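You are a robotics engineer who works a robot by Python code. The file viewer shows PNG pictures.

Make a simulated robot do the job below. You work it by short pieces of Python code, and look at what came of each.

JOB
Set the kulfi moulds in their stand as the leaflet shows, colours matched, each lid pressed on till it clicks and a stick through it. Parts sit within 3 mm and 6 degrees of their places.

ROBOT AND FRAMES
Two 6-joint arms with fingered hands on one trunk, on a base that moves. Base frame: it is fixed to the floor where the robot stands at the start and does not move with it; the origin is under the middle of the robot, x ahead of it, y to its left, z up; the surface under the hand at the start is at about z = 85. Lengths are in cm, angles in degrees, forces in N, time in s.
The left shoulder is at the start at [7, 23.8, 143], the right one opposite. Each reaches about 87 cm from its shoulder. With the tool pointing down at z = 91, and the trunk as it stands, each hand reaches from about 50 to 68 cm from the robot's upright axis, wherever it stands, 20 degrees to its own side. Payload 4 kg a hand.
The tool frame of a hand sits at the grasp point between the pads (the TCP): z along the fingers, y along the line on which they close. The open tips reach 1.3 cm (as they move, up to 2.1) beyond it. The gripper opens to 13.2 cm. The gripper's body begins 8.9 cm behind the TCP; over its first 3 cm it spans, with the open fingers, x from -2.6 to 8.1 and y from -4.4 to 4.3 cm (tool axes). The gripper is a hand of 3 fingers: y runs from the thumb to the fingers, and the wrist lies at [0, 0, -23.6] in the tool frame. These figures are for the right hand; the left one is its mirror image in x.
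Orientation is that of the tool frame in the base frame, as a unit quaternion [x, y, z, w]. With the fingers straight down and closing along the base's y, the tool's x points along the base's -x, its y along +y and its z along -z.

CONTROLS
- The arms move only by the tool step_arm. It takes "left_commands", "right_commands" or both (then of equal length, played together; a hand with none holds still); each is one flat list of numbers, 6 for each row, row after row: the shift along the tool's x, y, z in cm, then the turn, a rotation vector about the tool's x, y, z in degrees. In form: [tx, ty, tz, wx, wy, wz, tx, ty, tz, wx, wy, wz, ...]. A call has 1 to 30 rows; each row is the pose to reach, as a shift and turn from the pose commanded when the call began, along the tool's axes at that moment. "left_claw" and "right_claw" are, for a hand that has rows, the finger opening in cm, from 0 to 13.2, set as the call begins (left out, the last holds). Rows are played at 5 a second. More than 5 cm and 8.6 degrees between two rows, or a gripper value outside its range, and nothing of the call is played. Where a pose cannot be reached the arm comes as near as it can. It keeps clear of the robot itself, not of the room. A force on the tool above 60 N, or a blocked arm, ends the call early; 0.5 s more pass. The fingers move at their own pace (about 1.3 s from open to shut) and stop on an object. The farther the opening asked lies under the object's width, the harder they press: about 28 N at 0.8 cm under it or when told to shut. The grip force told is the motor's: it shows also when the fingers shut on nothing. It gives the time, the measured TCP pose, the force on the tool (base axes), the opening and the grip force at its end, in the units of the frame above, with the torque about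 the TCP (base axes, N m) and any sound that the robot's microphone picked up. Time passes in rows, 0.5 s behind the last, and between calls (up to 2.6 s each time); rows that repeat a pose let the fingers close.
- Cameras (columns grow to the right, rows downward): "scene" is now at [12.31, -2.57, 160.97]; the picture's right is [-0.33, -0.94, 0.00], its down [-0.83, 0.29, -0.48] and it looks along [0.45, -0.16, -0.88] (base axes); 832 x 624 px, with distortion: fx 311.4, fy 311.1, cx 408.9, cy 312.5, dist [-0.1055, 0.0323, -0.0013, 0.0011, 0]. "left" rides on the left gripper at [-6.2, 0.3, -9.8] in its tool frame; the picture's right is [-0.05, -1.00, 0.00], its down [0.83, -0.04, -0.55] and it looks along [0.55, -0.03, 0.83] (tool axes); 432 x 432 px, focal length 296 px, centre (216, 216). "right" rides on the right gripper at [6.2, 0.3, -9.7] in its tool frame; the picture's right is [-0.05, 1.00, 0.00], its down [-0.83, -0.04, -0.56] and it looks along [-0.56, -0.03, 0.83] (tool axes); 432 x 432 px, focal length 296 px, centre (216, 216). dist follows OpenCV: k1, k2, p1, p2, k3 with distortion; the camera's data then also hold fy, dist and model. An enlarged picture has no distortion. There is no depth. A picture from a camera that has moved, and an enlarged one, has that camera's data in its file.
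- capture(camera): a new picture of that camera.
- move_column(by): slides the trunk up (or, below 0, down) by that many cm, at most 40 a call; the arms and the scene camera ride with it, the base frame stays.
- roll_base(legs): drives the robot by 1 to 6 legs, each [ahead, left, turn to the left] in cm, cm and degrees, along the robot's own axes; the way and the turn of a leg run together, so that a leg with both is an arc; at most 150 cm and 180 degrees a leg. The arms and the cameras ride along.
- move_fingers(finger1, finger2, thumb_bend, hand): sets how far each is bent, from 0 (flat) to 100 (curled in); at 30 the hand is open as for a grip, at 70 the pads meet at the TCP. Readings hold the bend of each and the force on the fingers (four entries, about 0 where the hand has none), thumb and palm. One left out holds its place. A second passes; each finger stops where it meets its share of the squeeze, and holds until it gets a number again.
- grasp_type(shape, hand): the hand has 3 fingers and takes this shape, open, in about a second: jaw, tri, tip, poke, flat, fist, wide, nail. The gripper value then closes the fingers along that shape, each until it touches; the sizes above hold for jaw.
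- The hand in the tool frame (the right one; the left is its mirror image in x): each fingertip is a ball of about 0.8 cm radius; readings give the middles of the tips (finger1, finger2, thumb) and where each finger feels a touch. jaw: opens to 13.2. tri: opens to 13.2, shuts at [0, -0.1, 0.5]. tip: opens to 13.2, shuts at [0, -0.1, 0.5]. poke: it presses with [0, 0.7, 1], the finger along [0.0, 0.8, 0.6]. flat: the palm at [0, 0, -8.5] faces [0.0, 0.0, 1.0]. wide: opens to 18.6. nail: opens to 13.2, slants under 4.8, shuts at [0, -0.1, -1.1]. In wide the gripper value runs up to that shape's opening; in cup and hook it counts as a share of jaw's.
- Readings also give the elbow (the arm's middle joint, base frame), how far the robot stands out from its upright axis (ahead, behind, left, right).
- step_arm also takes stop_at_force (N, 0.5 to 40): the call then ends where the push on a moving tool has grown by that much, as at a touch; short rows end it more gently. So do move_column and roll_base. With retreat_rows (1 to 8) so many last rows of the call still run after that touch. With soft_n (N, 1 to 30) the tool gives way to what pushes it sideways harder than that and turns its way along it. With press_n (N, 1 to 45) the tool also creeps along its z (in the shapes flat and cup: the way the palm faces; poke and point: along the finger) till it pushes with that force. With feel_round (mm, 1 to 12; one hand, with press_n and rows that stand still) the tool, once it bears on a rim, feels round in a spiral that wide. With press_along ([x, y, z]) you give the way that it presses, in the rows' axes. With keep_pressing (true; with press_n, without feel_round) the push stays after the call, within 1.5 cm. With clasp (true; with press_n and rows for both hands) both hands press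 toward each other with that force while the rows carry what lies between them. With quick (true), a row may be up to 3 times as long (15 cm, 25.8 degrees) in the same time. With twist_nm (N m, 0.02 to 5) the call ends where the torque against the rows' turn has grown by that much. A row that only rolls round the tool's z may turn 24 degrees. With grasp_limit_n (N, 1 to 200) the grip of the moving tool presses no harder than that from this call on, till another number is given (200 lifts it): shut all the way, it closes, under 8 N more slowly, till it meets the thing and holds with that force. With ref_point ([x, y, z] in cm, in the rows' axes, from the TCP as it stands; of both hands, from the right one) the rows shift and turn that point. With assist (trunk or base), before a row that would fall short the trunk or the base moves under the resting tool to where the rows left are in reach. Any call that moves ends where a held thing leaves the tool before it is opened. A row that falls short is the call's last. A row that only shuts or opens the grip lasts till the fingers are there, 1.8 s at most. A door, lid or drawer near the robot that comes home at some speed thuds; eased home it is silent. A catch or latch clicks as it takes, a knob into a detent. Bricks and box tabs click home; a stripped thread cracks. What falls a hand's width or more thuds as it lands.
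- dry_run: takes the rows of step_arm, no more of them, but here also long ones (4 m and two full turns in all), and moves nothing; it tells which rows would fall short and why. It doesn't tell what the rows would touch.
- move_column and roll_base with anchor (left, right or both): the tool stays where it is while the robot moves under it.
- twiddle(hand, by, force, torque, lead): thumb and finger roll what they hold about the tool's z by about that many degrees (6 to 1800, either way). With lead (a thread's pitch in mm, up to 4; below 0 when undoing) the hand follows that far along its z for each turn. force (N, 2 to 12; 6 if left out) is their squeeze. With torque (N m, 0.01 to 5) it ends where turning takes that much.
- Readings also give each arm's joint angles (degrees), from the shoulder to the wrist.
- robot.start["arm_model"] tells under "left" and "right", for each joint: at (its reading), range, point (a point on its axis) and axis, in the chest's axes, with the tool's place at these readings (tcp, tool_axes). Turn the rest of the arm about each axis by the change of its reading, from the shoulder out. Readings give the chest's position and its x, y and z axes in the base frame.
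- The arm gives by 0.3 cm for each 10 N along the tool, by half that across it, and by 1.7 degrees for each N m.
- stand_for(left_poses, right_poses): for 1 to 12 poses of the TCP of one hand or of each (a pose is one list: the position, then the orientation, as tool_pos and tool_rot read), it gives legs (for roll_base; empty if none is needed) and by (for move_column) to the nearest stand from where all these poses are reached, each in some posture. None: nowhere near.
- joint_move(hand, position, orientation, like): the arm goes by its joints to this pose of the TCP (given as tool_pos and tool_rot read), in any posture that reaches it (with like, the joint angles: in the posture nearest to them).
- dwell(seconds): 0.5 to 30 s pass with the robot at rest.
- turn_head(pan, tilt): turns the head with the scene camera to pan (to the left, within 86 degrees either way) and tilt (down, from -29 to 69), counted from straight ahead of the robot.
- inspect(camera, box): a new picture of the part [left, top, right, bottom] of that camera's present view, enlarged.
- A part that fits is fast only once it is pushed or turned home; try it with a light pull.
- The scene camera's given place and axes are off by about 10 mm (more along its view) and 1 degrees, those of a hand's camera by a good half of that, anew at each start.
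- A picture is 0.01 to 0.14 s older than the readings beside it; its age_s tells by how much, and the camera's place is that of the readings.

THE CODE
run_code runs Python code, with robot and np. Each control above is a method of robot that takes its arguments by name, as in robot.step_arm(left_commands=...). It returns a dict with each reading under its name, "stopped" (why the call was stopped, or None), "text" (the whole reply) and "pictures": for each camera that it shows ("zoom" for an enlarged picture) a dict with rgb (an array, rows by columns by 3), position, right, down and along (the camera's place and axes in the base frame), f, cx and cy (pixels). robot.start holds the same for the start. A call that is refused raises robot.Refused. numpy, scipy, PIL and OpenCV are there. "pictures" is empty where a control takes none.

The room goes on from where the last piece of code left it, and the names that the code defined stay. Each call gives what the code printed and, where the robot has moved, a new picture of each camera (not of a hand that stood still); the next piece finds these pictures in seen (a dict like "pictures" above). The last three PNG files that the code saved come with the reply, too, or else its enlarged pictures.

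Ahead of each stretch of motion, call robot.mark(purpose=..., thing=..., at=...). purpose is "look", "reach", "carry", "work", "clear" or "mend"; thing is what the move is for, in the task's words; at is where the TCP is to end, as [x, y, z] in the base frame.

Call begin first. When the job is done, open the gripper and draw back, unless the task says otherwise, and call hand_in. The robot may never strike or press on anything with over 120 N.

Request:
begin()

```text
The code runs in /workdir/runs/start0.
t: 0.0
left_tool_pos: [63.93, 9.19, 97.81]
left_tool_rot: [0.0, 1.0, 0.0, -0.001]
left_ft_force: [-0.3, -0.1, 0.9]
left_ft_torque: [-0.01, -0.03, -0.05]
left_finger_gap: 13.16
left_grasp_force: 0.1
left_shape: jaw
left_bend: [30.0, 30.0, 30.0]
left_finger forces: [0.1, 0.1, 0.0, 0.0, 0.0, 0.0]
left_fingertips: [[-1.21, 7.35, 0.45], [1.2, 7.35, 0.56], [-0.05, -7.46, 0.38]]
left_joint angles: [50.1, -14.3, 0.0, 37.8, -9.1, -88.7, 101.2]
left_elbow: [33.03, 15.87, 125.38]
right_tool_pos: [39.95, -33.04, 113.11]
right_tool_rot: [-0.001, 1.0, 0.001, -0.002]
right_ft_force: [-0.4, -0.1, 0.1]
right_ft_torque: [0.02, 0.0, 0.03]
right_finger_gap: 13.2
right_grasp_force: 0.0
right_shape: jaw
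right_bend: [30.0, 30.0, 30.0]
right_finger forces: [0.1, 0.0, 0.0, 0.0, 0.1, 0.1]
right_fingertips: [[1.21, 7.38, 0.55], [-1.19, 7.43, 0.5], [0.02, -7.49, 0.37]]
right_joint angles: [-33.8, 144.9, 0.0, 125.8, -64.8, 31.8, 129.6]
right_elbow: [24.14, -42.21, 163.11]
trunk travel left (down, up): [-87.5, 6.5]
robot x, y, heading: [0.16, 0.11, 0.0]
stands out: [72.6, 23.5, 30.3, 49.9]
chest position: [0.32, -0.16, 142.97]
chest axes: [[1.0, 0.0, -0.003], [0.0, 1.0, 0.001], [0.003, -0.001, 1.0]]
head pan, tilt: [-19.5, 61.3]
at 0 s; pictures: scene, right, left
```

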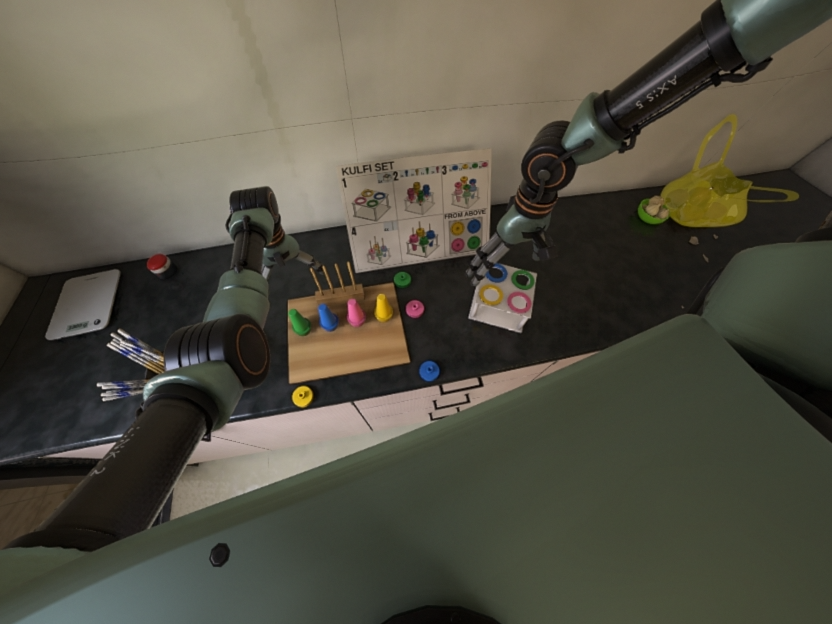

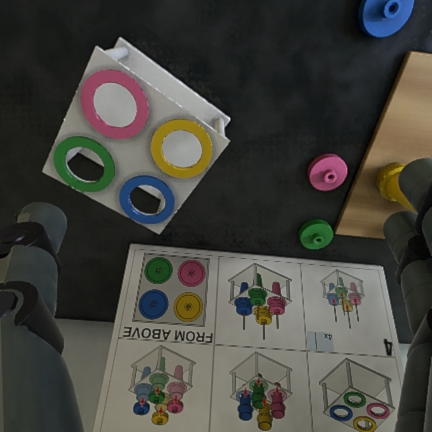

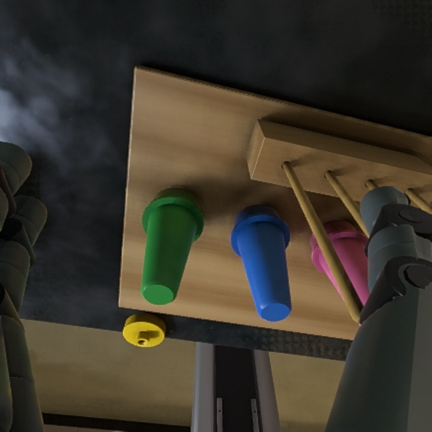

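```python
from PIL import Image
import cv2
print(robot.start.keys())
for k,v in robot.start['pictures'].items():
    print(k,{a:b for a,b in v.items() if a!='rgb'})
r=robot.inspect(camera='scene',box=[335,140,505,280]); Image.fromarray(r['pictures']['zoom']['rgb']).save('a.png'); print(r['text']); print(r['pictures']['zoom']['rgb'].shape)
r=robot.inspect(camera='scene',box=[275,245,455,415]); Image.fromarray(r['pictures']['zoom']['rgb']).save('b.png')
r=robot.inspect(camera='right',box=[95,235,405,432]); Image.fromarray(r['pictures']['zoom']['rgb'][::-1,::-1]).save('c.png')
print(robot.start['arm_model'])
```

```text
dict_keys(['stopped', 'text', 't', 'left_tool_pos', 'left_tool_rot', 'left_ft_force', 'left_ft_torque', 'left_finger_gap', 'left_grasp_force', 'left_shape', 'left_bend', 'left_finger forces', 'left_fingertips', 'left_joint angles', 'left_elbow', 'right_tool_pos', 'right_tool_rot', 'right_ft_force', 'right_ft_torque', 'right_finger_gap', 'right_grasp_force', 'right_shape', 'right_bend', 'right_finger forces', 'right_fingertips', 'right_joint angles', 'right_elbow', 'trunk travel left (down, up)', 'robot x, y, heading', 'stands out', 'chest position', 'chest axes', 'head pan, tilt', 'pictures', 'arm_model'])
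scene {'position': array([ 12.31,  -2.57, 160.97]), 'right': array([-3.339e-01, -9.426e-01,  1.000e-04]), 'down': array([-0.8282,  0.2934, -0.4775]), 'along': array([ 0.4501, -0.1595, -0.8786]), 'f': 311.4, 'cx': 408.9, 'cy': 312.5, 'fy': 311.1, 'dist': array([-0.1055,  0.0323, -0.0013,  0.0011,  0.    ]), 'model': 'radial', 'age_s': 0.104}
right {'position': array([ 33.47, -32.85, 122.94]), 'right': array([0.0503, 0.9988, 0.0024]), 'down': array([ 0.8314, -0.0432,  0.5539]), 'along': array([ 0.5534, -0.0258, -0.8326]), 'f': 296.2, 'cx': 216.0, 'cy': 216.0, 'age_s': 0.093}
left {'position': array([ 70.26,   9.46, 107.57]), 'right': array([ 5.190e-02, -9.987e-01, -2.000e-04]), 'down': array([-0.8297, -0.0432,  0.5566]), 'along': array([-0.5558, -0.0287, -0.8308]), 'f': 296.2, 'cx': 216.0, 'cy': 216.0, 'age_s': 0.106}
4.28 times; it has an f, cx and cy of its own
(627, 832, 3)
{'left': {'at': [50.13, -14.27, 0.0, 37.75, -9.13, -88.68, 101.23], 'range': [[-66.0, 170.0], [-23.0, 147.0], [0.0, 0.0], [2.0, 144.0], [-164.0, 164.0], [-115.0, 115.0], [-172.0, 172.0]], 'point': [[6.57, 16.93, 0.05], [6.57, 23.91, 0.04], [13.74, 21.53, -5.91], [32.38, 15.99, -17.49], [42.14, 13.57, -20.63], [63.17, 9.39, -21.02], [63.2, 9.39, -26.52]], 'axis': [[0.0, -1.0, 0.001], [0.6387, 0.0007, 0.7694], [0.0, 0.0, 0.0], [-0.1896, -0.969, 0.1583], [-0.9807, 0.1949, 0.0182], [-0.1949, -0.9808, -0.0004], [-0.0048, 0.0006, 1.0]], 'slides': [False, False, False, False, False, False, False], 'tcp': [63.29, 9.38, -44.66], 'tool_axes': [[-1.0, 0.0002, -0.0048], [0.0002, 1.0, -0.0006], [0.0048, -0.0006, -1.0]]}, 'right': {'at': [-33.78, 144.86, 0.0, 125.83, -64.79, 31.81, 129.57], 'range': [[-66.0, 170.0], [-23.0, 147.0], [0.0, 0.0], [2.0, 144.0], [-164.0, 164.0], [-115.0, 115.0], [-172.0, 172.0]], 'point':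 [[6.57, -16.65, 0.08], [6.57, -23.63, 0.09], [10.92, -29.16, 6.64], [23.57, -42.06, 20.28], [30.26, -40.06, 12.41], [39.07, -32.85, -5.78], [39.1, -32.85, -11.28]], 'axis': [[0.0, -1.0, 0.001], [-0.8329, 0.0005, 0.5534], [0.0, 0.0, 0.0], [0.3186, 0.8182, 0.4786], [0.4104, 0.3361, -0.8477], [-0.6374, 0.7705, -0.0031], [0.005, 0.0001, -1.0]], 'slides': [False, False, False, False, False, False, False], 'tcp': [39.19, -32.85, -29.41], 'tool_axes': [[-1.0, -0.0005, -0.005], [-0.0005, 1.0, 0.0001], [0.005, 0.0001, -1.0]]}}
at 0 s; pictures: a.png, b.png, c.png
```

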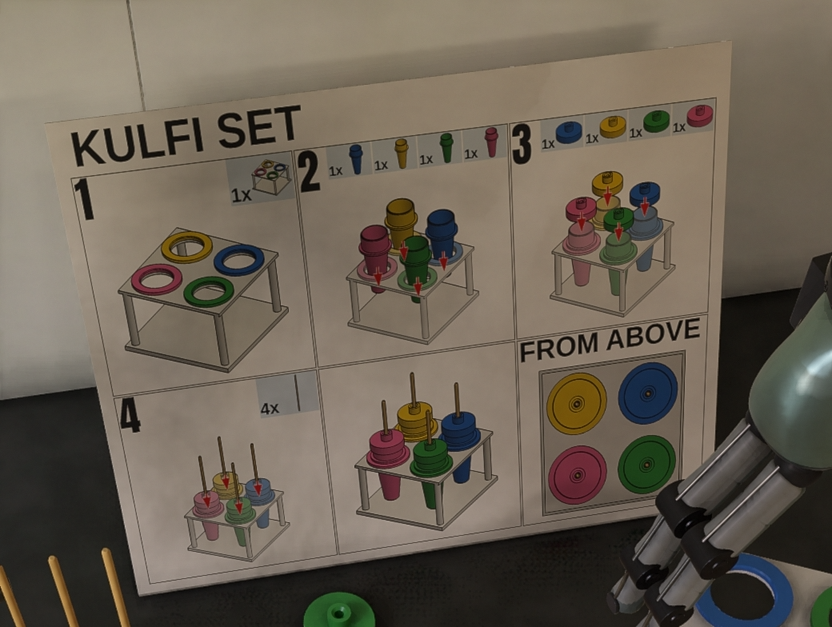

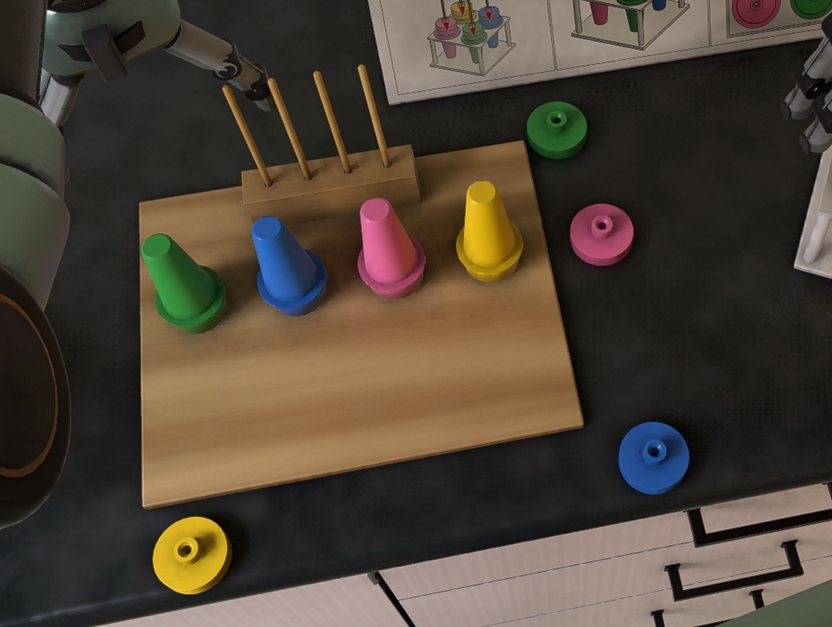

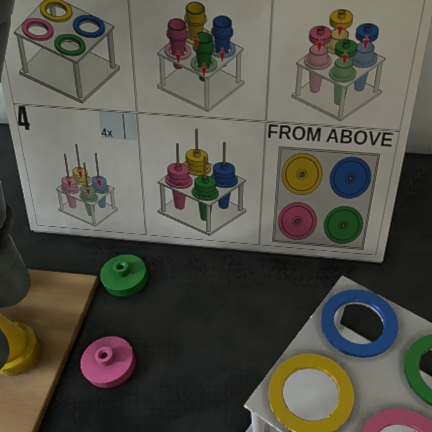

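```python
def zoom(cam,box,name=None,rot=False):
    r=robot.inspect(camera=cam,box=list(map(float,box))); p=r['pictures']['zoom']
    if name: Image.fromarray(p['rgb'][::-1,::-1] if rot else p['rgb']).save(name)
    return p
z1=zoom('scene',[385,160,495,242],'a.png')
z2=zoom('scene',[440,240,570,338],'b.png')
z3=zoom('scene',[280,255,420,360],'c.png')
for z in (z1,z2,z3): print({a:b for a,b in z.items() if a!='rgb'},z['rgb'].shape)
```

```text
{'position': array([ 12.31,  -2.57, 160.97]), 'right': array([-3.339e-01, -9.426e-01,  1.000e-04]), 'down': array([-0.8282,  0.2934, -0.4775]), 'along': array([ 0.4501, -0.1595, -0.8786]), 'f': 2263.0, 'cx': 183.3, 'cy': 1142.4, 'age_s': 0.104} (627, 832, 3)
{'position': array([ 12.31,  -2.57, 160.97]), 'right': array([-3.339e-01, -9.426e-01,  1.000e-04]), 'down': array([-0.8282,  0.2934, -0.4775]), 'along': array([ 0.4501, -0.1595, -0.8786]), 'f': 1920.6, 'cx': -192.3, 'cy': 462.5, 'age_s': 0.104} (627, 832, 3)
{'position': array([ 12.31,  -2.57, 160.97]), 'right': array([-3.339e-01, -9.426e-01,  1.000e-04]), 'down': array([-0.8282,  0.2934, -0.4775]), 'along': array([ 0.4501, -0.1595, -0.8786]), 'f': 1812.3, 'cx': 767.0, 'cy': 342.9, 'age_s': 0.104} (627, 832, 3)
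at 0 s; pictures: a.png, b.png, c.png
```

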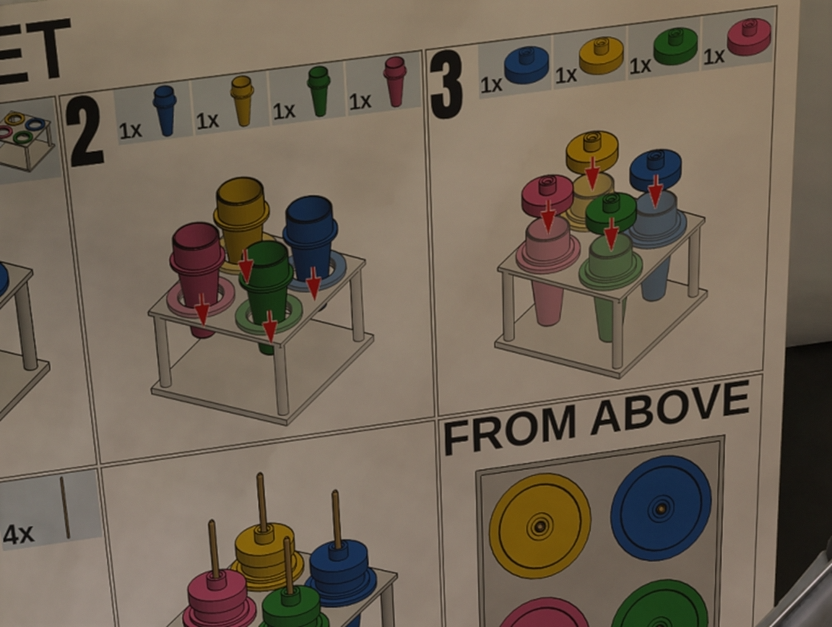

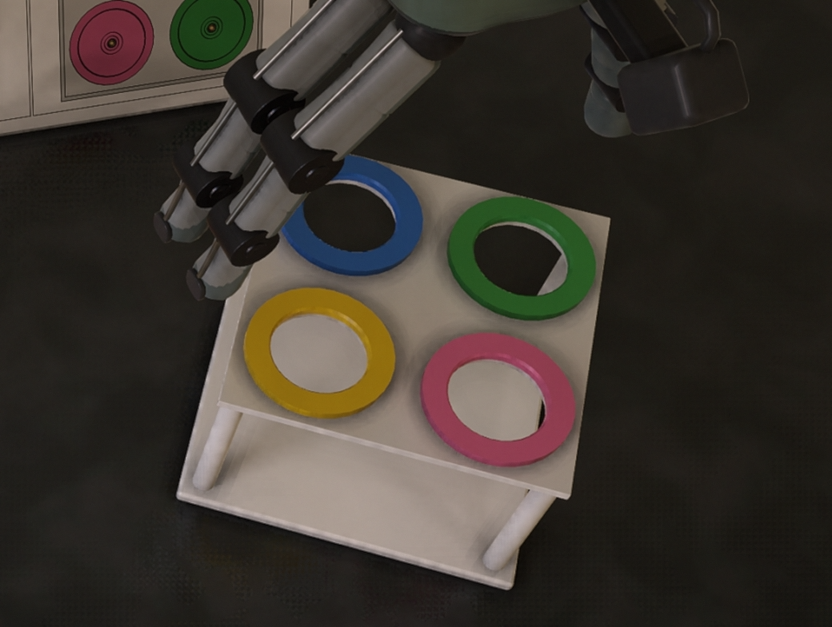

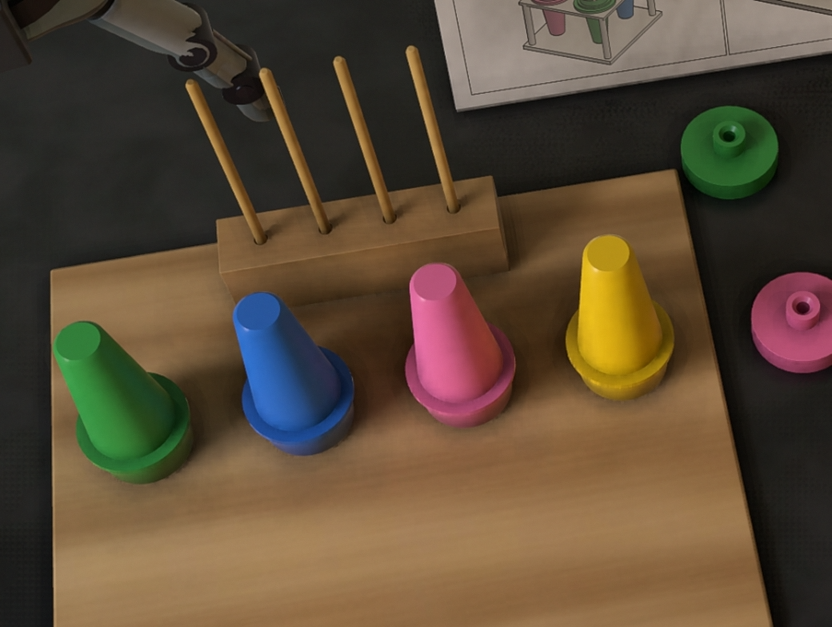

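```python
z4=zoom('left',[110,150,330,370],'a.png')
z5=zoom('right',[30,25,250,245],'b.png')
z6=zoom('right',[280,110,432,262],'c.png')
for z in (z4,z5,z6): print({a:b for a,b in z.items() if a!='rgb'},z['rgb'].shape)
```

```text
{'position': array([ 70.26,   9.46, 107.57]), 'right': array([ 5.190e-02, -9.987e-01, -2.000e-04]), 'down': array([-0.8297, -0.0432,  0.5566]), 'along': array([-0.5558, -0.0287, -0.8308]), 'f': 581.6, 'cx': 208.1, 'cy': 129.6, 'age_s': 0.106} (432, 432, 3)
{'position': array([ 33.47, -32.85, 122.94]), 'right': array([0.0503, 0.9988, 0.0024]), 'down': array([ 0.8314, -0.0432,  0.5539]), 'along': array([ 0.5534, -0.0258, -0.8326]), 'f': 581.6, 'cx': 365.2, 'cy': 375.1, 'age_s': 0.093} (432, 432, 3)
{'position': array([ 33.47, -32.85, 122.94]), 'right': array([0.0503, 0.9988, 0.0024]), 'down': array([ 0.8314, -0.0432,  0.5539]), 'along': array([ 0.5534, -0.0258, -0.8326]), 'f': 841.8, 'cx': -181.9, 'cy': 301.3, 'age_s': 0.093} (432, 432, 3)
at 0 s; pictures: a.png, b.png, c.png
```

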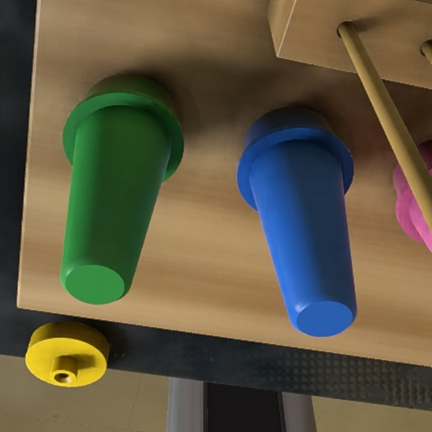

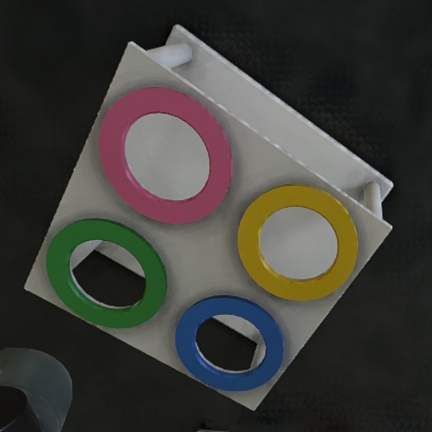

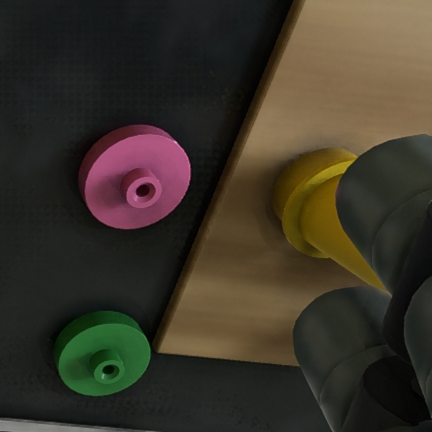

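```python
np.set_printoptions(precision=2,suppress=True,linewidth=150)
from scipy.spatial.transform import Rotation as Rot
from scipy.optimize import least_squares
def ray(p,u,v):
    x=(u-p['cx'])/p['f']; y=(v-p['cy'])/p.get('fy',p['f'])
    if 'dist' in p:
        K=np.array([[p['f'],0,p['cx']],[0,p['fy'],p['cy']],[0,0,1]])
        x,y=cv2.undistortPoints(np.array([[[u,v]]],float),K,np.array(p['dist']))[0,0]
    d=p['along']+x*p['right']+y*p['down']; return np.array(p['position'],float),d/np.linalg.norm(d)
def onz(p,u,v,z):
    o,d=ray(p,u,v); return o+d*(z-o[2])/d[2]
def tri(*obs):
    A=np.zeros((3,3));b=np.zeros(3);rs=[]
    for p,u,v in obs:
        o,d=ray(p,u,v);M=np.eye(3)-np.outer(d,d);A+=M;b+=M@o;rs.append((o,M))
    X=np.linalg.solve(A,b);return X,[round(float(np.linalg.norm(M@(X-o))),2) for o,M in rs]
def proj(p,X):
    X=np.atleast_2d(X)-p['position'];z=X@p['along'];x=X@p['right']/z;y=X@p['down']/z
    if 'dist' in p:
        k1,k2,p1,p2,k3=p['dist'];r2=x*x+y*y;s=1+k1*r2+k2*r2**2+k3*r2**3
        x,y=x*s+2*p1*x*y+p2*(r2+2*x*x),y*s+p1*(r2+2*y*y)+2*p2*x*y
    return np.c_[p['cx']+p['f']*x,p['cy']+p.get('fy',p['f'])*y]
print('pink ring',tri((z2,498,399),(z5,166,155)))
print('yellow ring',tri((z2,319,352),(z5,298,242)))
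print('green ring',tri((z2,521,257),(z5,106,273)))
print('blue ring',tri((z2,351,214),(z5,230,342)))
print('top corner near right',tri((z2,570,495),(z5,131,42)))
print('top corner near left',tri((z2,220,402),(z5,392,226)))
print('top corner far right',tri((z2,610,218),(z5,24,288)))
print('base corner near right',tri((z2,512,585),(z5,177,26)))
print('base corner near left',tri((z2,178,494),(z5,393,184)))
print('green tip',tri((z3,78,340),(z4,97,284)))
print('blue tip',tri((z3,257,311),(z4,326,318)))
print('green lid hole',tri((z3,730,133),(z6,109,370)))
print('pink lid hole',tri((z3,803,305),(z6,143,190)))
print('board corner',tri((z3,676,170),(z6,159,352)))
L0=robot.start['pictures']['left'];R0=robot.start['pictures']['right'];S0=robot.start['pictures']['scene']
print('board corner far left',tri((z3,51,270),(L0,136,67)))
print('stick1 base',tri((z3,260,240),(z4,345,29)))
print('stick1 top',tri((z3,191,84),(L0,357,320)))
print('yellow lid',tri((S0,302,396),(z4,63,377)))
print('blue lid',tri((S0,429.5,369),(R0,392,8)))
```

```text
pink ring (array([ 40.01, -42.56,  93.45]), [0.36, 0.36])
yellow ring (array([ 45.  , -36.97,  92.49]), [0.19, 0.19])
green ring (array([ 47.3 , -48.87,  90.41]), [0.41, 0.41])
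blue ring (array([ 51.86, -42.31,  90.98]), [0.1, 0.1])
top corner near right (array([ 35.08, -42.75,  94.01]), [0.29, 0.29])
top corner near left (array([ 44.14, -31.86,  92.82]), [0.08, 0.08])
top corner far right (array([ 47.5 , -53.3 ,  91.32]), [0.48, 0.48])
base corner near right (array([ 34.84, -42.92,  85.94]), [0.24, 0.24])
base corner near left (array([ 44.16, -31.47,  84.89]), [0.09, 0.09])
green tip (array([55.77, 12.29, 94.99]), [0.05, 0.05])
blue tip (array([54.63,  4.9 , 95.1 ]), [0.14, 0.14])
green lid hole (array([ 62.45, -18.35,  86.8 ]), [0.29, 0.29])
pink lid hole (array([ 51.78, -18.31,  86.86]), [0.13, 0.13])
board corner (array([ 62.1 , -15.34,  85.68]), [0.39, 0.39])
board corner far left (array([67.08, 15.14, 84.43]), [0.2, 0.2])
stick1 base (array([62.24,  4.59, 89.12]), [0.24, 0.24])
stick1 top (array([ 62.1 ,   4.51, 101.28]), [0.18, 0.18])
yellow lid (array([37.47, 16.35, 86.37]), [0.31, 0.31])
blue lid (array([ 33.44, -15.41,  87.34]), [0.02, 0.02])
at 0 s; pictures: none, as the robot has not moved
```

```python
AM=robot.start['arm_model']
ST=dict(robot.start)
def chest(st=None):
    st=st or ST
    return np.array(st['chest position'],float),np.array(st['chest axes'],float).T
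def rv(a,t):
    a=np.asarray(a,float); K=np.array([[0,-a[2],a[1]],[a[2],0,-a[0]],[-a[1],a[0],0]]); return np.eye(3)+np.sin(t)*K+(1-np.cos(t))*K@K
IDX=[0,1,3,4,5,6]
def fk_c(h,q,full=False):
    m=AM[h];R=np.eye(3);t=np.zeros(3);pts=[];axs=[]
    for i in IDX:
        a=np.array(m['axis'][i]);a=a/np.linalg.norm(a);p=np.array(m['point'][i])
        pts.append(R@p+t);axs.append(R@a)
        Ri=rv(a,np.radians(q[i]-m['at'][i]));t=t+R@(p-Ri@p);R=R@Ri
    P=R@np.array(m['tcp'])+t;Rt=R@np.array(m['tool_axes']).T
    return (P,Rt,np.array(pts),np.array(axs)) if full else (P,Rt)
def fk(h,q,ch=None):
    c,A=ch or chest();P,R=fk_c(h,q);return c+A@P,A@R
def ik(h,P,R,q0,ch=None,it=60,lim=True):
    c,A=ch or chest();Pc=A.T@(np.array(P)-c);Rc=A.T@R;q=np.array(q0,float);rg=np.array(AM[h]['range'])
    for k in range(it):
        p,r,pts,axs=fk_c(h,q,True)
        e=np.r_[(Pc-p)/25,Rot.from_matrix(Rc@r.T).as_rotvec()]
        if np.linalg.norm(e)<1e-4:break
        J=np.vstack([np.cross(axs,p-pts).T/25,axs.T])
        dq=np.degrees(J.T@np.linalg.solve(J@J.T+1e-4*np.eye(6),e));s=np.abs(dq).max()
        if s>20:dq*=20/s
        q[IDX]+=dq
        if lim:q=np.clip(q,rg[:,0],rg[:,1])
    return q,np.linalg.norm(e)
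rng=np.random.default_rng(0)
def ikall(h,P,R,ch=None,n=30):
    rg=np.array(AM[h]['range']);out=[]
    for k in range(n):
        q,e=ik(h,P,R,rng.uniform(rg[:,0],rg[:,1]),ch,it=50)
        if e<1e-3 and not any(np.abs(q-o).max()<2 for o in out):out.append(q)
    return out
def margin(h,q):
    rg=np.array(AM[h]['range']);return np.minimum(q-rg[:,0],rg[:,1]-q)[IDX].min()
RD=np.diag([-1.,1,-1])
def Rz(d):return rv([0,0,1],np.radians(d))
def Ry(d):return rv([0,1,0],np.radians(d))
def Rx(d):return rv([1,0,0],np.radians(d))
for h in ('left','right'):
    print(fk(h,ST[h+'_joint angles']))
for name,h,P in [('stand','right',[45,-42,96]),('standhi','right',[45,-42,112]),('glid','right',[62,-18,86]),('plid','right',[52,-18,86]),('blid','right',[33,-15,86]),('ylid','right',[37,16,86]),('ylid','left',[37,16,86]),('stick','right',[62,4.5,100]),('gm','left',[56,12,92]),('ym','left',[53,-10,92])]:
    for dz in (0,6,-10):
        c,A=chest();sol=ikall(h,P,RD,(c+[0,0,dz],A),n=14)
        print(name,h,dz,[np.round(s).astype(int).tolist() for s in sol])
```

```text
(array([63.46,  9.22, 98.13]), array([[-1.,  0.,  0.],
       [ 0.,  1., -0.],
       [-0., -0., -1.]]))
(array([ 39.44, -33.  , 113.41]), array([[-1., -0.,  0.],
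       [-0.,  1.,  0.],
       [-0.,  0., -1.]]))
stand right 0 [[8, 33, 0, 93, 33, -100, -89], [8, 33, 0, 93, -147, 100, 91]]
stand right 6 [[7, 28, 0, 83, 28, -92, -93], [7, 28, 0, 83, -152, 92, 87]]
stand right -10 [[-51, 139, 0, 103, 125, -30, -73], [-51, 139, 0, 103, -55, 30, 107], [12, 41, 0, 103, 43, -112, -81]]
standhi right 0 [[-40, 136, 0, 106, -57, 40, 108]]
standhi right 6 [[12, 41, 0, 103, -137, 112, 99], [-51, 139, 0, 103, -55, 30, 107], [-51, 139, 0, 103, 125, -30, -73], [12, 41, 0, 103, 43, -112, -81]]
standhi right -10 [[-23, 134, 0, 108, -54, 55, 106], [-23, 134, 0, 108, 126, -55, -74]]
glid right 0 []
glid right 6 []
glid right -10 [[42, -6, 0, 50, -5, -92, -86]]
plid right 0 []
plid right 6 [[24, -6, 0, 50, -6, -74, -86]]
plid right -10 []
blid right 0 [[-16, -19, 0, 105, -19, -89, -95]]
blid right 6 [[-14, -15, 0, 93, -15, -79, -91]]
blid right -10 []
ylid right 0 []
ylid right 6 []
ylid right -10 []
ylid left 0 [[-8, -15, 0, 100, -15, -91, 88]]
ylid left 6 [[-6, -12, 0, 87, -12, -81, 91]]
ylid left -10 [[-7, -22, 0, 116, -22, -107, 80]]
stick right 0 []
stick right 6 []
stick right -10 []
gm left 0 [[29, -14, 0, 63, -12, -92, 96]]
gm left 6 [[31, -12, 0, 48, -11, -80, 98]]
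gm left -10 []
ym left 0 []
ym left 6 []
ym left -10 []
at 0 s; pictures: none, as the robot has not moved
```

```python
for n,(u,v) in dict(edgeL=(0,461),edge2=(215,424),edge3=(352,401),edge4=(480,376),edge5=(600,350),wallL=(30,277),wall2=(300,235),wall3=(600,194),leafL=(357,273),leafR=(490,252),bnl=(290,383),bnr=(410,362),bfl=(288,299),bfr=(393,283),jar=(163,275),scale=(120,270),scale2=(108,325),bowl=(655,215)).items():
    print(n,onz(S0,u,v,85))
for n,(u,v) in dict(chop1=(112,332),chop2=(98,385),chop3=(108,345)).items():
    print(n,onz(S0,u,v,85),onz(S0,u,v,105))
for n,(u,v) in dict(g=(78,340),b=(257,311),p=(433,282),y=(606,253)).items(): print(n,onz(z3,u,v,95))
for n,(u,v) in dict(s1=(191,84),s2=(266,73),s3=(339,61),s4=(411,50)).items(): print(n,onz(z3,u,v,101.3))
za=zoom('scene',[60,270,260,450],'a.png')
zb=zoom('left',[100,290,340,432],'b.png')
zc=zoom('scene',[150,380,520,520],'c.png')
```

```text
edgeL [45.68 87.46 85.  ]
edge2 [37.82 38.42 85.  ]
edge3 [32.72  4.89 85.  ]
edge4 [ 28.04 -27.16  85.  ]
edge5 [ 23.08 -61.11  85.  ]
wallL [104.72  95.98  85.  ]
wall2 [90.47  7.69 85.  ]
wall3 [  74.78 -100.1    85.  ]
leafL [69.13 -6.2  85.  ]
leafR [ 63.11 -47.57  85.  ]
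bnl [42.13 18.68 85.  ]
bnr [ 37.51 -11.8   85.  ]
bfl [67.08 15.14 85.  ]
bfr [ 62.07 -15.26  85.  ]
jar [90.03 52.85 85.  ]
scale [97.52 67.45 85.  ]
scale2 [76.75 68.7  85.  ]
bowl [  59.28 -113.49   85.  ]
chop1 [73.83 67.21 85.  ] [ 57.63  48.84 105.  ]
chop2 [58.03 69.16 85.  ] [ 45.99  50.28 105.  ]
chop3 [69.75 67.88 85.  ] [ 54.63  49.33 105.  ]
g [55.77 12.34 95.  ]
b [54.66  5.06 95.  ]
p [53.57 -2.24 95.  ]
y [52.5  -9.54 95.  ]
s1 [ 61.98   4.66 101.3 ]
s2 [ 61.5    1.67 101.3 ]
s3 [ 61.11  -1.27 101.3 ]
s4 [ 60.67  -4.19 101.3 ]
at 0 s; pictures: a.png, b.png, c.png
```

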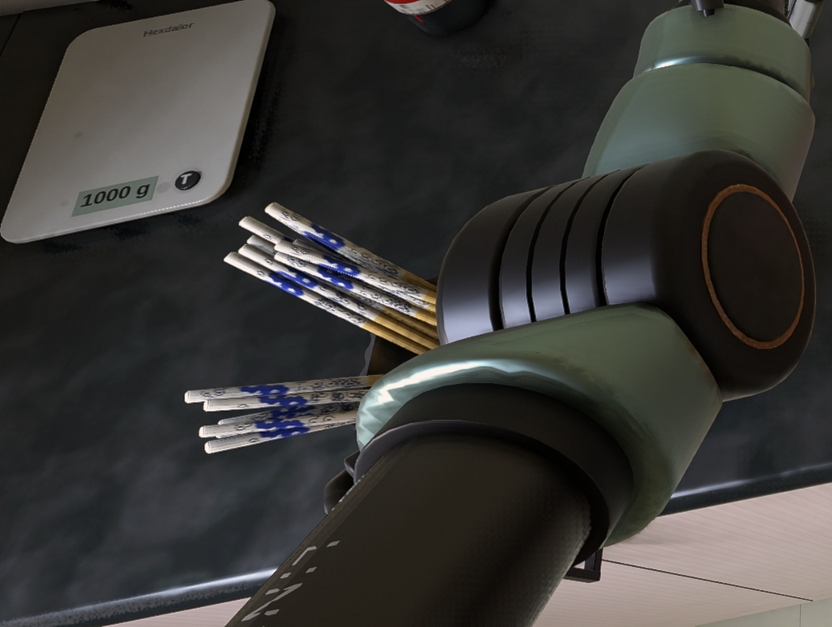

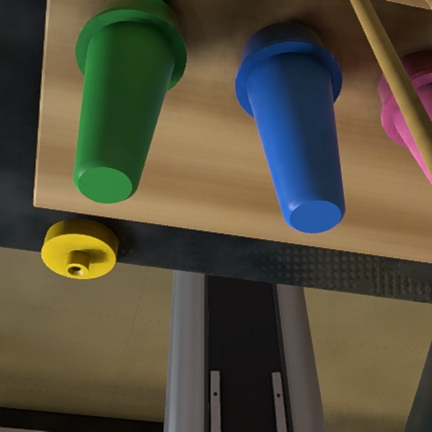

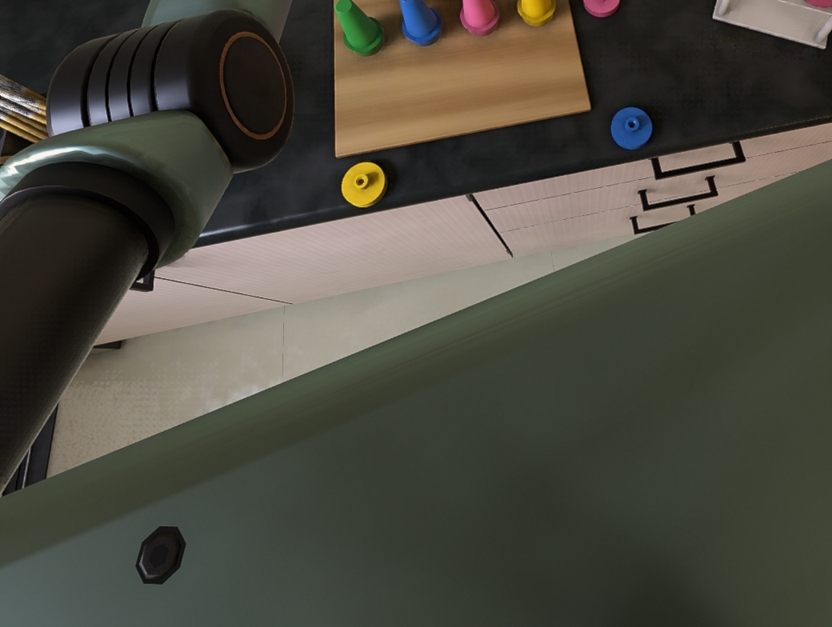

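```python
# fast wrist-position IK
def wrist_c(h,q):
    return fk_c(h,q,True)[2][4]
def chest_at(x,y,hd,dz):
    c0=np.array([0.16,-0.27,142.97]);A0=np.array(robot.start['chest axes']).T
    return np.array([x,y,0])+Rz(hd)@c0+[0,0,dz],Rz(hd)@A0
def down_margin(h,P,ch,tz=np.array([0,0,-1.])):
    # position-only margins for J1,J2,J4,J6 with tool z = tz
    c,A=ch;W=A.T@(np.array(P)-23.64*tz-c);q=np.array([10,10,0,80,0,-90,0.]);
    for k in range(25):
        p,r,pts,axs=fk_c(h,q,True);e=W-pts[4]
        if np.linalg.norm(e)<0.02:break
        J=np.cross(axs[:3],pts[4]-pts[:3]).T;dq=np.degrees(np.linalg.solve(J.T@J+0.1*np.eye(3),J.T@e));s=np.abs(dq).max()
        q[[0,1,3]]+=dq*min(1,25/s)
    else: return -99,q
    f=pts[4]-pts[3];f/=np.linalg.norm(f);j6=np.degrees(np.arccos(f@(A.T@tz)))
    q[5]=j6
    return min(q[0]+66,q[1]+23,q[3]-10,144-q[3],115-j6),q
T=dict(g=[62.3,-18.3,86],p=[51.8,-18.3,86],b=[33.4,-15.4,86],y=[37.5,16.3,86],yh=[37.5,16.3,97],s1=[62,4.6,99.5],s1h=[62,4.6,105],s4=[60.7,-4.2,105],st1=[40,-42.5,110],st2=[45.3,-47,110],st3=[51,-41.5,110],st4=[45,-37,110],st5=[45.3,-47,94],st6=[51,-41.5,94])
res=[]
for x in (-8,-4,0,3):
  for y in (0,10,20,25,30):
    for hd in (-9,0,10,20,30):
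      ch=chest_at(x,y,hd,6)
      m={k:down_margin('right',P,ch)[0] for k,P in T.items()}
      res.append((min(m.values()),x,y,hd,min(m,key=m.get),m))
res.sort(key=lambda r:-r[0])
for r in res[:12]:print(np.round(r[0],1),r[1:5],{k:int(v) for k,v in r[5].items()})
for r in res:
    if r[1:3]==(0,0):print(np.round(r[0],1),r[1:5],{k:int(v) for k,v in r[5].items()})
```

```text
-99 (-8, 0, -9, 'g') {'g': -99, 'p': -99, 'b': 3, 'y': -99, 'yh': -99, 's1': -99, 's1h': -99, 's4': -99, 'st1': 1, 'st2': 9, 'st3': 15, 'st4': 3, 'st5': 14, 'st6': -99}
-99 (-8, 0, 0, 'g') {'g': -99, 'p': -99, 'b': 11, 'y': -99, 'yh': -19, 's1': -99, 's1h': -99, 's4': -99, 'st1': 4, 'st2': 8, 'st3': 9, 'st4': 1, 'st5': 34, 'st6': 14}
-99 (-8, 0, 10, 'g') {'g': -99, 'p': 19, 'b': 20, 'y': -99, 'yh': -14, 's1': -99, 's1h': -99, 's4': -99, 'st1': 26, 'st2': 17, 'st3': 10, 'st4': 8, 'st5': 35, 'st6': 35}
-99 (-8, 0, 20, 'g') {'g': -99, 'p': 37, 'b': 31, 'y': 0, 'yh': -8, 's1': -99, 's1h': -99, 's4': 19, 'st1': -99, 'st2': -99, 'st3': 25, 'st4': -99, 'st5': 44, 'st6': 37}
-99 (-8, 0, 30, 'g') {'g': -99, 'p': 41, 'b': 38, 'y': 5, 'yh': 0, 's1': 26, 's1h': 19, 's4': 13, 'st1': -99, 'st2': -99, 'st3': -99, 'st4': -99, 'st5': 30, 'st6': 50}
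-99 (-8, 10, -9, 'g') {'g': -99, 'p': -99, 'b': 16, 'y': -99, 'yh': -20, 's1': -99, 's1h': -99, 's4': -99, 'st1': 7, 'st2': 19, 'st3': -99, 'st4': 8, 'st5': -99, 'st6': -99}
-99 (-8, 10, 0, 'g') {'g': -99, 'p': -99, 'b': 25, 'y': -6, 'yh': -16, 's1': -99, 's1h': -99, 's4': -99, 'st1': 12, 'st2': 16, 'st3': 18, 'st4': 8, 'st5': -99, 'st6': -99}
-99 (-8, 10, 10, 'g') {'g': -99, 'p': 18, 'b': 34, 'y': -1, 'yh': -9, 's1': -99, 's1h': -99, 's4': 24, 'st1': 40, 'st2': 22, 'st3': 17, 'st4': 18, 'st5': 17, 'st6': -99}
-99 (-8, 10, 20, 'g') {'g': -99, 'p': 37, 'b': 40, 'y': 5, 'yh': 0, 's1': 19, 's1h': 21, 's4': 16, 'st1': -99, 'st2': -99, 'st3': 31, 'st4': -99, 'st5': 28, 'st6': 21}
-99 (-8, 10, 30, 'g') {'g': -99, 'p': 46, 'b': 34, 'y': 14, 'yh': 10, 's1': 24, 's1h': 15, 's4': 14, 'st1': -99, 'st2': -99, 'st3': -99, 'st4': -99, 'st5': -55, 'st6': 28}
-99 (-8, 20, -9, 'g') {'g': -99, 'p': -99, 'b': 28, 'y': -5, 'yh': -14, 's1': -99, 's1h': -99, 's4': -99, 'st1': 18, 'st2': -99, 'st3': -99, 'st4': 19, 'st5': -99, 'st6': -99}
-99 (-8, 20, 0, 'g') {'g': -99, 'p': -99, 'b': 35, 'y': 0, 'yh': -7, 's1': -99, 's1h': -99, 's4': -99, 'st1': 18, 'st2': -99, 'st3': -99, 'st4': 15, 'st5': -99, 'st6': -99}
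-99 (0, 0, -9, 'g') {'g': -99, 'p': 9, 'b': 1, 'y': -99, 'yh': -32, 's1': -99, 's1h': -99, 's4': -99, 'st1': -1, 'st2': 2, 'st3': 3, 'st4': -4, 'st5': 27, 'st6': 30}
-99 (0, 0, 0, 'g') {'g': -99, 'p': 17, 'b': 8, 'y': -99, 'yh': -29, 's1': -99, 's1h': -99, 's4': 2, 'st1': 13, 'st2': 10, 'st3': 3, 'st4': 0, 'st5': 29, 'st6': 28}
-99 (0, 0, 10, 'g') {'g': -99, 'p': 26, 'b': 17, 'y': -12, 'yh': -25, 's1': 6, 's1h': 5, 's4': 11, 'st1': -99, 'st2': -99, 'st3': 16, 'st4': 24, 'st5': 39, 'st6': 31}
-99 (0, 0, 20, 'st1') {'g': 29, 'p': 35, 'b': 27, 'y': -8, 'yh': -19, 's1': 15, 's1h': 14, 's4': 7, 'st1': -99, 'st2': -99, 'st3': -99, 'st4': -99, 'st5': 31, 'st6': 44}
-99 (0, 0, 30, 'st1') {'g': 42, 'p': 39, 'b': 32, 'y': -2, 'yh': -12, 's1': 17, 's1h': 8, 's4': 5, 'st1': -99, 'st2': -99, 'st3': -99, 'st4': -99, 'st5': -99, 'st6': 21}
at 0 s; pictures: none, as the robot has not moved
```

```python
GEO={}
for h in ('left','right'):
    p,r,pts,axs=fk_c(h,np.zeros(7),True)
    print(h,'\n',pts,'\n',axs,'\n',p,'\n',r)
    js=np.linspace(0,150,301);W=np.array([fk_c(h,[0,0,0,j,0,0,0],True)[2][4]-pts[1] for j in js])
    GEO[h]=dict(sh=pts[1],js=js,W=W,D=np.linalg.norm(W,axis=1),r0=r,axs=axs)
    print(GEO[h]['D'][::20]);print(W[::40])
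```

```text
left 
 [[  6.57  16.93   0.05]
 [  6.57  23.91   0.04]
 [  9.66  23.88 -32.  ]
 [  6.69  23.87 -42.11]
 [  6.76  23.85 -63.55]
 [  6.78  23.85 -69.05]] 
 [[ 0. -1.  0.]
 [ 1. -0.  0.]
 [-0. -1.  0.]
 [-0.  0.  1.]
 [-0. -1.  0.]
 [-0.  0.  1.]] 
 [  6.83  23.83 -87.19] 
 [[ 0.  1.  0.]
 [ 1. -0. -0.]
 [-0.  0. -1.]]
[63.6  63.88 63.67 62.98 61.81 60.17 58.07 55.53 52.56 49.2  45.46 41.38 36.98 32.3  27.38 22.25]
[[  0.19  -0.06 -63.6 ]
 [ 11.16  -0.06 -62.68]
 [ 21.15  -0.06 -58.08]
 [ 28.97  -0.05 -50.33]
 [ 33.66  -0.04 -40.37]
 [ 34.67  -0.03 -29.42]
 [ 31.86  -0.02 -18.77]
 [ 25.59  -0.01  -9.73]]
right 
 [[  6.57 -16.65   0.08]
 [  6.57 -23.63   0.09]
 [  9.66 -23.66 -31.95]
 [  6.71 -23.67 -42.05]
 [  6.78 -23.69 -63.51]
 [  6.79 -23.69 -69.01]] 
 [[ 0. -1.  0.]
 [-1. -0. -0.]
 [ 0. -1.  0.]
 [ 0. -0. -1.]
 [ 0. -1.  0.]
 [ 0. -0. -1.]] 
 [  6.85 -23.71 -87.14] 
 [[-0.  1.  0.]
 [ 1.  0. -0.]
 [-0.  0. -1.]]
[63.6  63.88 63.67 62.98 61.81 60.17 58.07 55.53 52.57 49.2  45.46 41.38 36.98 32.3  27.38 22.24]
[[  0.21  -0.06 -63.6 ]
 [ 11.18  -0.06 -62.68]
 [ 21.17  -0.05 -58.07]
 [ 28.98  -0.04 -50.32]
 [ 33.67  -0.03 -40.37]
 [ 34.67  -0.02 -29.41]
 [ 31.87  -0.01 -18.76]
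 [ 25.59  -0.    -9.72]]
at 0 s; pictures: none, as the robot has not moved
```

```python
def aik(h,P,R,ch=None,allsol=False):
    """closed form IK. returns list of q (7) without limit check; R may be None-> only tool z given as vector"""
    c,A=ch or chest();g=GEO[h];sg=1 if h=='left' else -1
    R=np.asarray(R,float);tz=R if R.ndim==1 else R[:,2]
    W=A.T@(np.array(P,float)-23.63*tz-c)-g['sh'];D=np.linalg.norm(W)
    if D>63.85 or D<23:return []
    j4=np.interp(-D,-g['D'][22:],g['js'][22:]);a=np.interp(j4,g['js'],g['W'][:,0]);b=-np.interp(j4,g['js'],g['W'][:,2])
    s=sg*W[1]/b
    if abs(s)>1:return []
    out=[]
    for j2 in (np.degrees(np.arcsin(s)),180-np.degrees(np.arcsin(s))):
        zz=-b*np.cos(np.radians(j2));j1=np.degrees(np.arctan2(W[2],W[0])-np.arctan2(zz,a));j1=(j1+128)%360-128
        R3=Ry(-j1)@Rx(sg*j2)@Ry(-j4)
        if R.ndim==1:
            out.append(np.array([j1,j2,0,j4,0,np.degrees(np.arccos(np.clip(-R3[:,2]@(A.T@tz),-1,1))),0]))
        else:
            M=R3.T@A.T@R@g['r0'].T  # = Rz(sg*j5) Ry(-j6) Rz(sg*j7)
            b6=np.arccos(np.clip(M[2,2],-1,1));a5=np.arctan2(M[1,2],M[0,2]);a7=np.arctan2(M[2,1],-M[2,0])
            for (x5,x6,x7) in ((a5,b6,a7),(a5+np.pi,-b6,a7+np.pi)):
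                w=lambda t:(np.degrees(t)+180)%360-180
                out.append(np.array([j1,j2,0,j4,sg*w(x5),-np.degrees(x6),sg*w(x7)]))
        if not allsol:break
    return out
for h in ('left','right'):
    print(ST[h+'_joint angles'],[np.round(q) for q in aik(h,*fk(h,ST[h+'_joint angles']),allsol=True)])
DN=np.array([0,0,-1.])
def pm(h,P,ch,tz=DN):
    s=aik(h,P,tz,ch)
    if not s:return -99
    q=s[0];return min(q[0]+66,q[1]+23,q[3]-15,144-q[3],115-q[5],70-q[1])
res=[]
for dz in (6,3,0,-4):
 for x in range(-16,7,2):
  for y in range(-10,41,4):
    if x>0.15*y+2:continue
    for hd in range(-15,46,5):
      ch=chest_at(x,y,hd,dz)
      m={k:pm('right',P,ch) for k,P in T.items()}
      m2={k:v for k,v in m.items() if k[0]!='y'}
      res.append((min(m.values()),min(m2.values()),x,y,hd,dz,m))
res.sort(key=lambda r:-r[0])
for r in res[:6]:print(np.round(r[0],1),r[2:6],{k:int(v) for k,v in r[6].items()})
res.sort(key=lambda r:-r[1])
for r in res[:10]:print(np.round(r[1],1),r[2:6],{k:int(v) for k,v in r[6].items()})
```

```text
[50.1, -14.3, 0.0, 37.8, -9.1, -88.7, 101.2] [array([ 50., -14.,   0.,  38.,  -9., -88., 101.]), array([ 50., -14.,   0.,  38., 171.,  88., -79.]), array([-91., 194.,   0.,  38., 180., -51., 104.]), array([-91., 194.,   0.,  38.,  -0.,  51., -76.])]
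[-33.8, 144.9, 0.0, 125.8, -64.8, 31.8, 129.6] [array([  13.,   35.,    0.,  126.,   47., -130.,  -64.]), array([  13.,   35.,    0.,  126., -133.,  130.,  116.]), array([-33., 145.,   0., 126., 115., -32., -50.]), array([-33., 145.,   0., 126., -65.,  32., 130.])]
-49.4 (0, 2, 0, -4) {'g': 15, 'p': 18, 'b': 6, 'y': -28, 'yh': -49, 's1': -2, 's1h': -3, 's4': 2, 'st1': -2, 'st2': 1, 'st3': -8, 'st4': -10, 'st5': 18, 'st6': 13}
-64.8 (4, 14, -5, 0) {'g': 4, 'p': 26, 'b': 23, 'y': -25, 'yh': -64, 's1': 0, 's1h': 0, 's4': 3, 'st1': -7, 'st2': 9, 'st3': 3, 'st4': 4, 'st5': 27, 'st6': 25}
-99 (-16, -10, -15, 6) {'g': -99, 'p': -99, 'b': -99, 'y': -99, 'yh': -99, 's1': -99, 's1h': -99, 's4': -99, 'st1': 10, 'st2': -99, 'st3': -99, 'st4': 9, 'st5': -99, 'st6': -99}
-99 (-16, -10, -10, 6) {'g': -99, 'p': -99, 'b': -99, 'y': -99, 'yh': -99, 's1': -99, 's1h': -99, 's4': -99, 'st1': 7, 'st2': 20, 'st3': -99, 'st4': 14, 'st5': -99, 'st6': -99}
-99 (-16, -10, -5, 6) {'g': -99, 'p': -99, 'b': 0, 'y': -99, 'yh': -99, 's1': -99, 's1h': -99, 's4': -99, 'st1': 4, 'st2': 14, 'st3': -99, 'st4': 11, 'st5': -99, 'st6': -99}
-99 (-16, -10, 0, 6) {'g': -99, 'p': -99, 'b': 3, 'y': -99, 'yh': -99, 's1': -99, 's1h': -99, 's4': -99, 'st1': 2, 'st2': 11, 'st3': 18, 'st4': 7, 'st5': -99, 'st6': -99}
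-3.2 (2, 14, -5, -4) {'g': 9, 'p': 20, 'b': 15, 'y': -29, 'yh': -99, 's1': 1, 's1h': 0, 's4': 1, 'st1': 0, 'st2': 2, 'st3': -1, 'st4': -3, 'st5': 22, 'st6': 20}
-7.1 (2, 10, -5, -4) {'g': 13, 'p': 20, 'b': 15, 'y': -32, 'yh': -99, 's1': -2, 's1h': -3, 's4': 2, 'st1': 3, 'st2': 0, 'st3': -4, 'st4': -7, 'st5': 19, 'st6': 17}
-7.5 (4, 14, -5, 0) {'g': 4, 'p': 26, 'b': 23, 'y': -25, 'yh': -64, 's1': 0, 's1h': 0, 's4': 3, 'st1': -7, 'st2': 9, 'st3': 3, 'st4': 4, 'st5': 27, 'st6': 25}
-7.6 (4, 22, -5, -4) {'g': 12, 'p': 22, 'b': 23, 'y': -23, 'yh': -99, 's1': 8, 's1h': 0, 's4': -2, 'st1': -7, 'st2': 7, 'st3': 4, 'st4': 5, 'st5': 24, 'st6': 27}
-8.3 (4, 14, -10, -4) {'g': 7, 'p': 20, 'b': 15, 'y': -36, 'yh': -99, 's1': -4, 's1h': -5, 's4': 2, 'st1': 2, 'st2': 0, 'st3': -3, 'st4': -8, 'st5': 20, 'st6': 18}
-10.8 (0, 2, 0, -4) {'g': 15, 'p': 18, 'b': 6, 'y': -28, 'yh': -49, 's1': -2, 's1h': -3, 's4': 2, 'st1': -2, 'st2': 1, 'st3': -8, 'st4': -10, 'st5': 18, 'st6': 13}
-11.7 (2, 6, -5, -4) {'g': 15, 'p': 17, 'b': 9, 'y': -33, 'yh': -99, 's1': -5, 's1h': -6, 's4': 0, 'st1': 5, 'st2': -1, 'st3': -7, 'st4': -11, 'st5': 17, 'st6': 14}
-16.4 (4, 18, -5, -4) {'g': 20, 'p': 20, 'b': 18, 'y': -29, 'yh': -99, 's1': 3, 's1h': 1, 's4': -2, 'st1': -16, 'st2': 6, 'st3': 1, 'st4': 3, 'st5': 23, 'st6': 22}
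-16.5 (2, 2, -5, -4) {'g': 13, 'p': 12, 'b': -1, 'y': -33, 'yh': -99, 's1': -7, 's1h': -9, 's4': -4, 'st1': -1, 'st2': -5, 'st3': -11, 'st4': -16, 'st5': 14, 'st6': 11}
-99 (-16, -10, -15, 6) {'g': -99, 'p': -99, 'b': -99, 'y': -99, 'yh': -99, 's1': -99, 's1h': -99, 's4': -99, 'st1': 10, 'st2': -99, 'st3': -99, 'st4': 9, 'st5': -99, 'st6': -99}
at 0 s; pictures: none, as the robot has not moved
```

```python
import time
def mosaic(cam,box,k=4):
    """stitch enlarged tiles into one undistorted picture"""
    tw,th=(832/k,624/k) if cam=='scene' else (432/k,432/k)
    ov=0.88 if cam=='scene' else 0.97
    l,t,r,b=box;nx=max(1,int(np.ceil((r-l-tw)/(tw*ov)))+1);ny=max(1,int(np.ceil((b-t-th)/(th*ov)))+1)
    W,H=(832,624) if cam=='scene' else (432,432)
    xs=np.linspace(l,r-tw,nx) if nx>1 else [(l+r-tw)/2];ys=np.linspace(t,b-th,ny) if ny>1 else [(t+b-th)/2]
    tiles=[]
    for y in ys:
        for x in xs:
            x=min(max(x,0),W-tw);y=min(max(y,0),H-th)
            tiles.append(zoom(cam,[x,y,x+tw,y+th]))
    f=max(p['f'] for p in tiles)
    x0=min(-p['cx']/p['f'] for p in tiles);x1=max((p['rgb'].shape[1]-p['cx'])/p['f'] for p in tiles)
    y0=min(-p['cy']/p['f'] for p in tiles);y1=max((p['rgb'].shape[0]-p['cy'])/p['f'] for p in tiles)
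    w,h=int((x1-x0)*f),int((y1-y0)*f);cx,cy=-x0*f,-y0*f
    acc=np.zeros((h,w,3),np.float32);wt=np.zeros((h,w),np.float32)
    for p in tiles:
        s=f/p['f'];M=np.array([[s,0,cx-s*p['cx']+0.5*(s-1)],[0,s,cy-s*p['cy']+0.5*(s-1)]])
        m=np.ones(p['rgb'].shape[:2],np.float32)
        acc+=cv2.warpAffine(p['rgb'].astype(np.float32),M,(w,h),flags=cv2.INTER_LINEAR);wt+=cv2.warpAffine(m,M,(w,h),flags=cv2.INTER_LINEAR)
    out=dict(tiles[0]);out.update(rgb=np.clip(acc/np.maximum(wt,1e-3)[...,None],0,255).astype(np.uint8),f=f,cx=cx,cy=cy,cam=cam,st=dict((a,b) for a,b in ST.items() if a!='pictures'))
    return out
def save(p,name,maxw=1300,gain=1.0):
    im=p['rgb'] if isinstance(p,dict) else p
    if gain!=1: im=np.clip(255*(im/255.)**(1/gain),0,255).astype(np.uint8)
    s=min(1,maxw/max(im.shape[:2]))
    if s<1: im=cv2.resize(im,None,fx=s,fy=s,interpolation=cv2.INTER_AREA)
    Image.fromarray(im).save(name);return s
t0=time.time()
ML0=mosaic('left',[0,0,432,432],3);print(time.time()-t0)
MR0=mosaic('right',[0,0,432,432],3)
MS0=mosaic('scene',[270,140,550,420],6);print(time.time()-t0)
print(save(ML0,'a.png'),save(MR0,'b.png'),save(MS0,'c.png'),ML0['rgb'].shape,MS0['rgb'].shape)
for p in (ML0,MR0,MS0):print(p['f'],p['cx'],p['cy'])
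```

```text
10.996870994567871
37.07492780685425
1 1 0.7382169222032936 (1296, 1296, 3) (1736, 1761, 3)
888.5 648.0 648.0
888.5 648.0 648.0
1846.6 875.5604992235577 1074.483936274228
at 0 s; pictures: a.png, b.png, c.png
```

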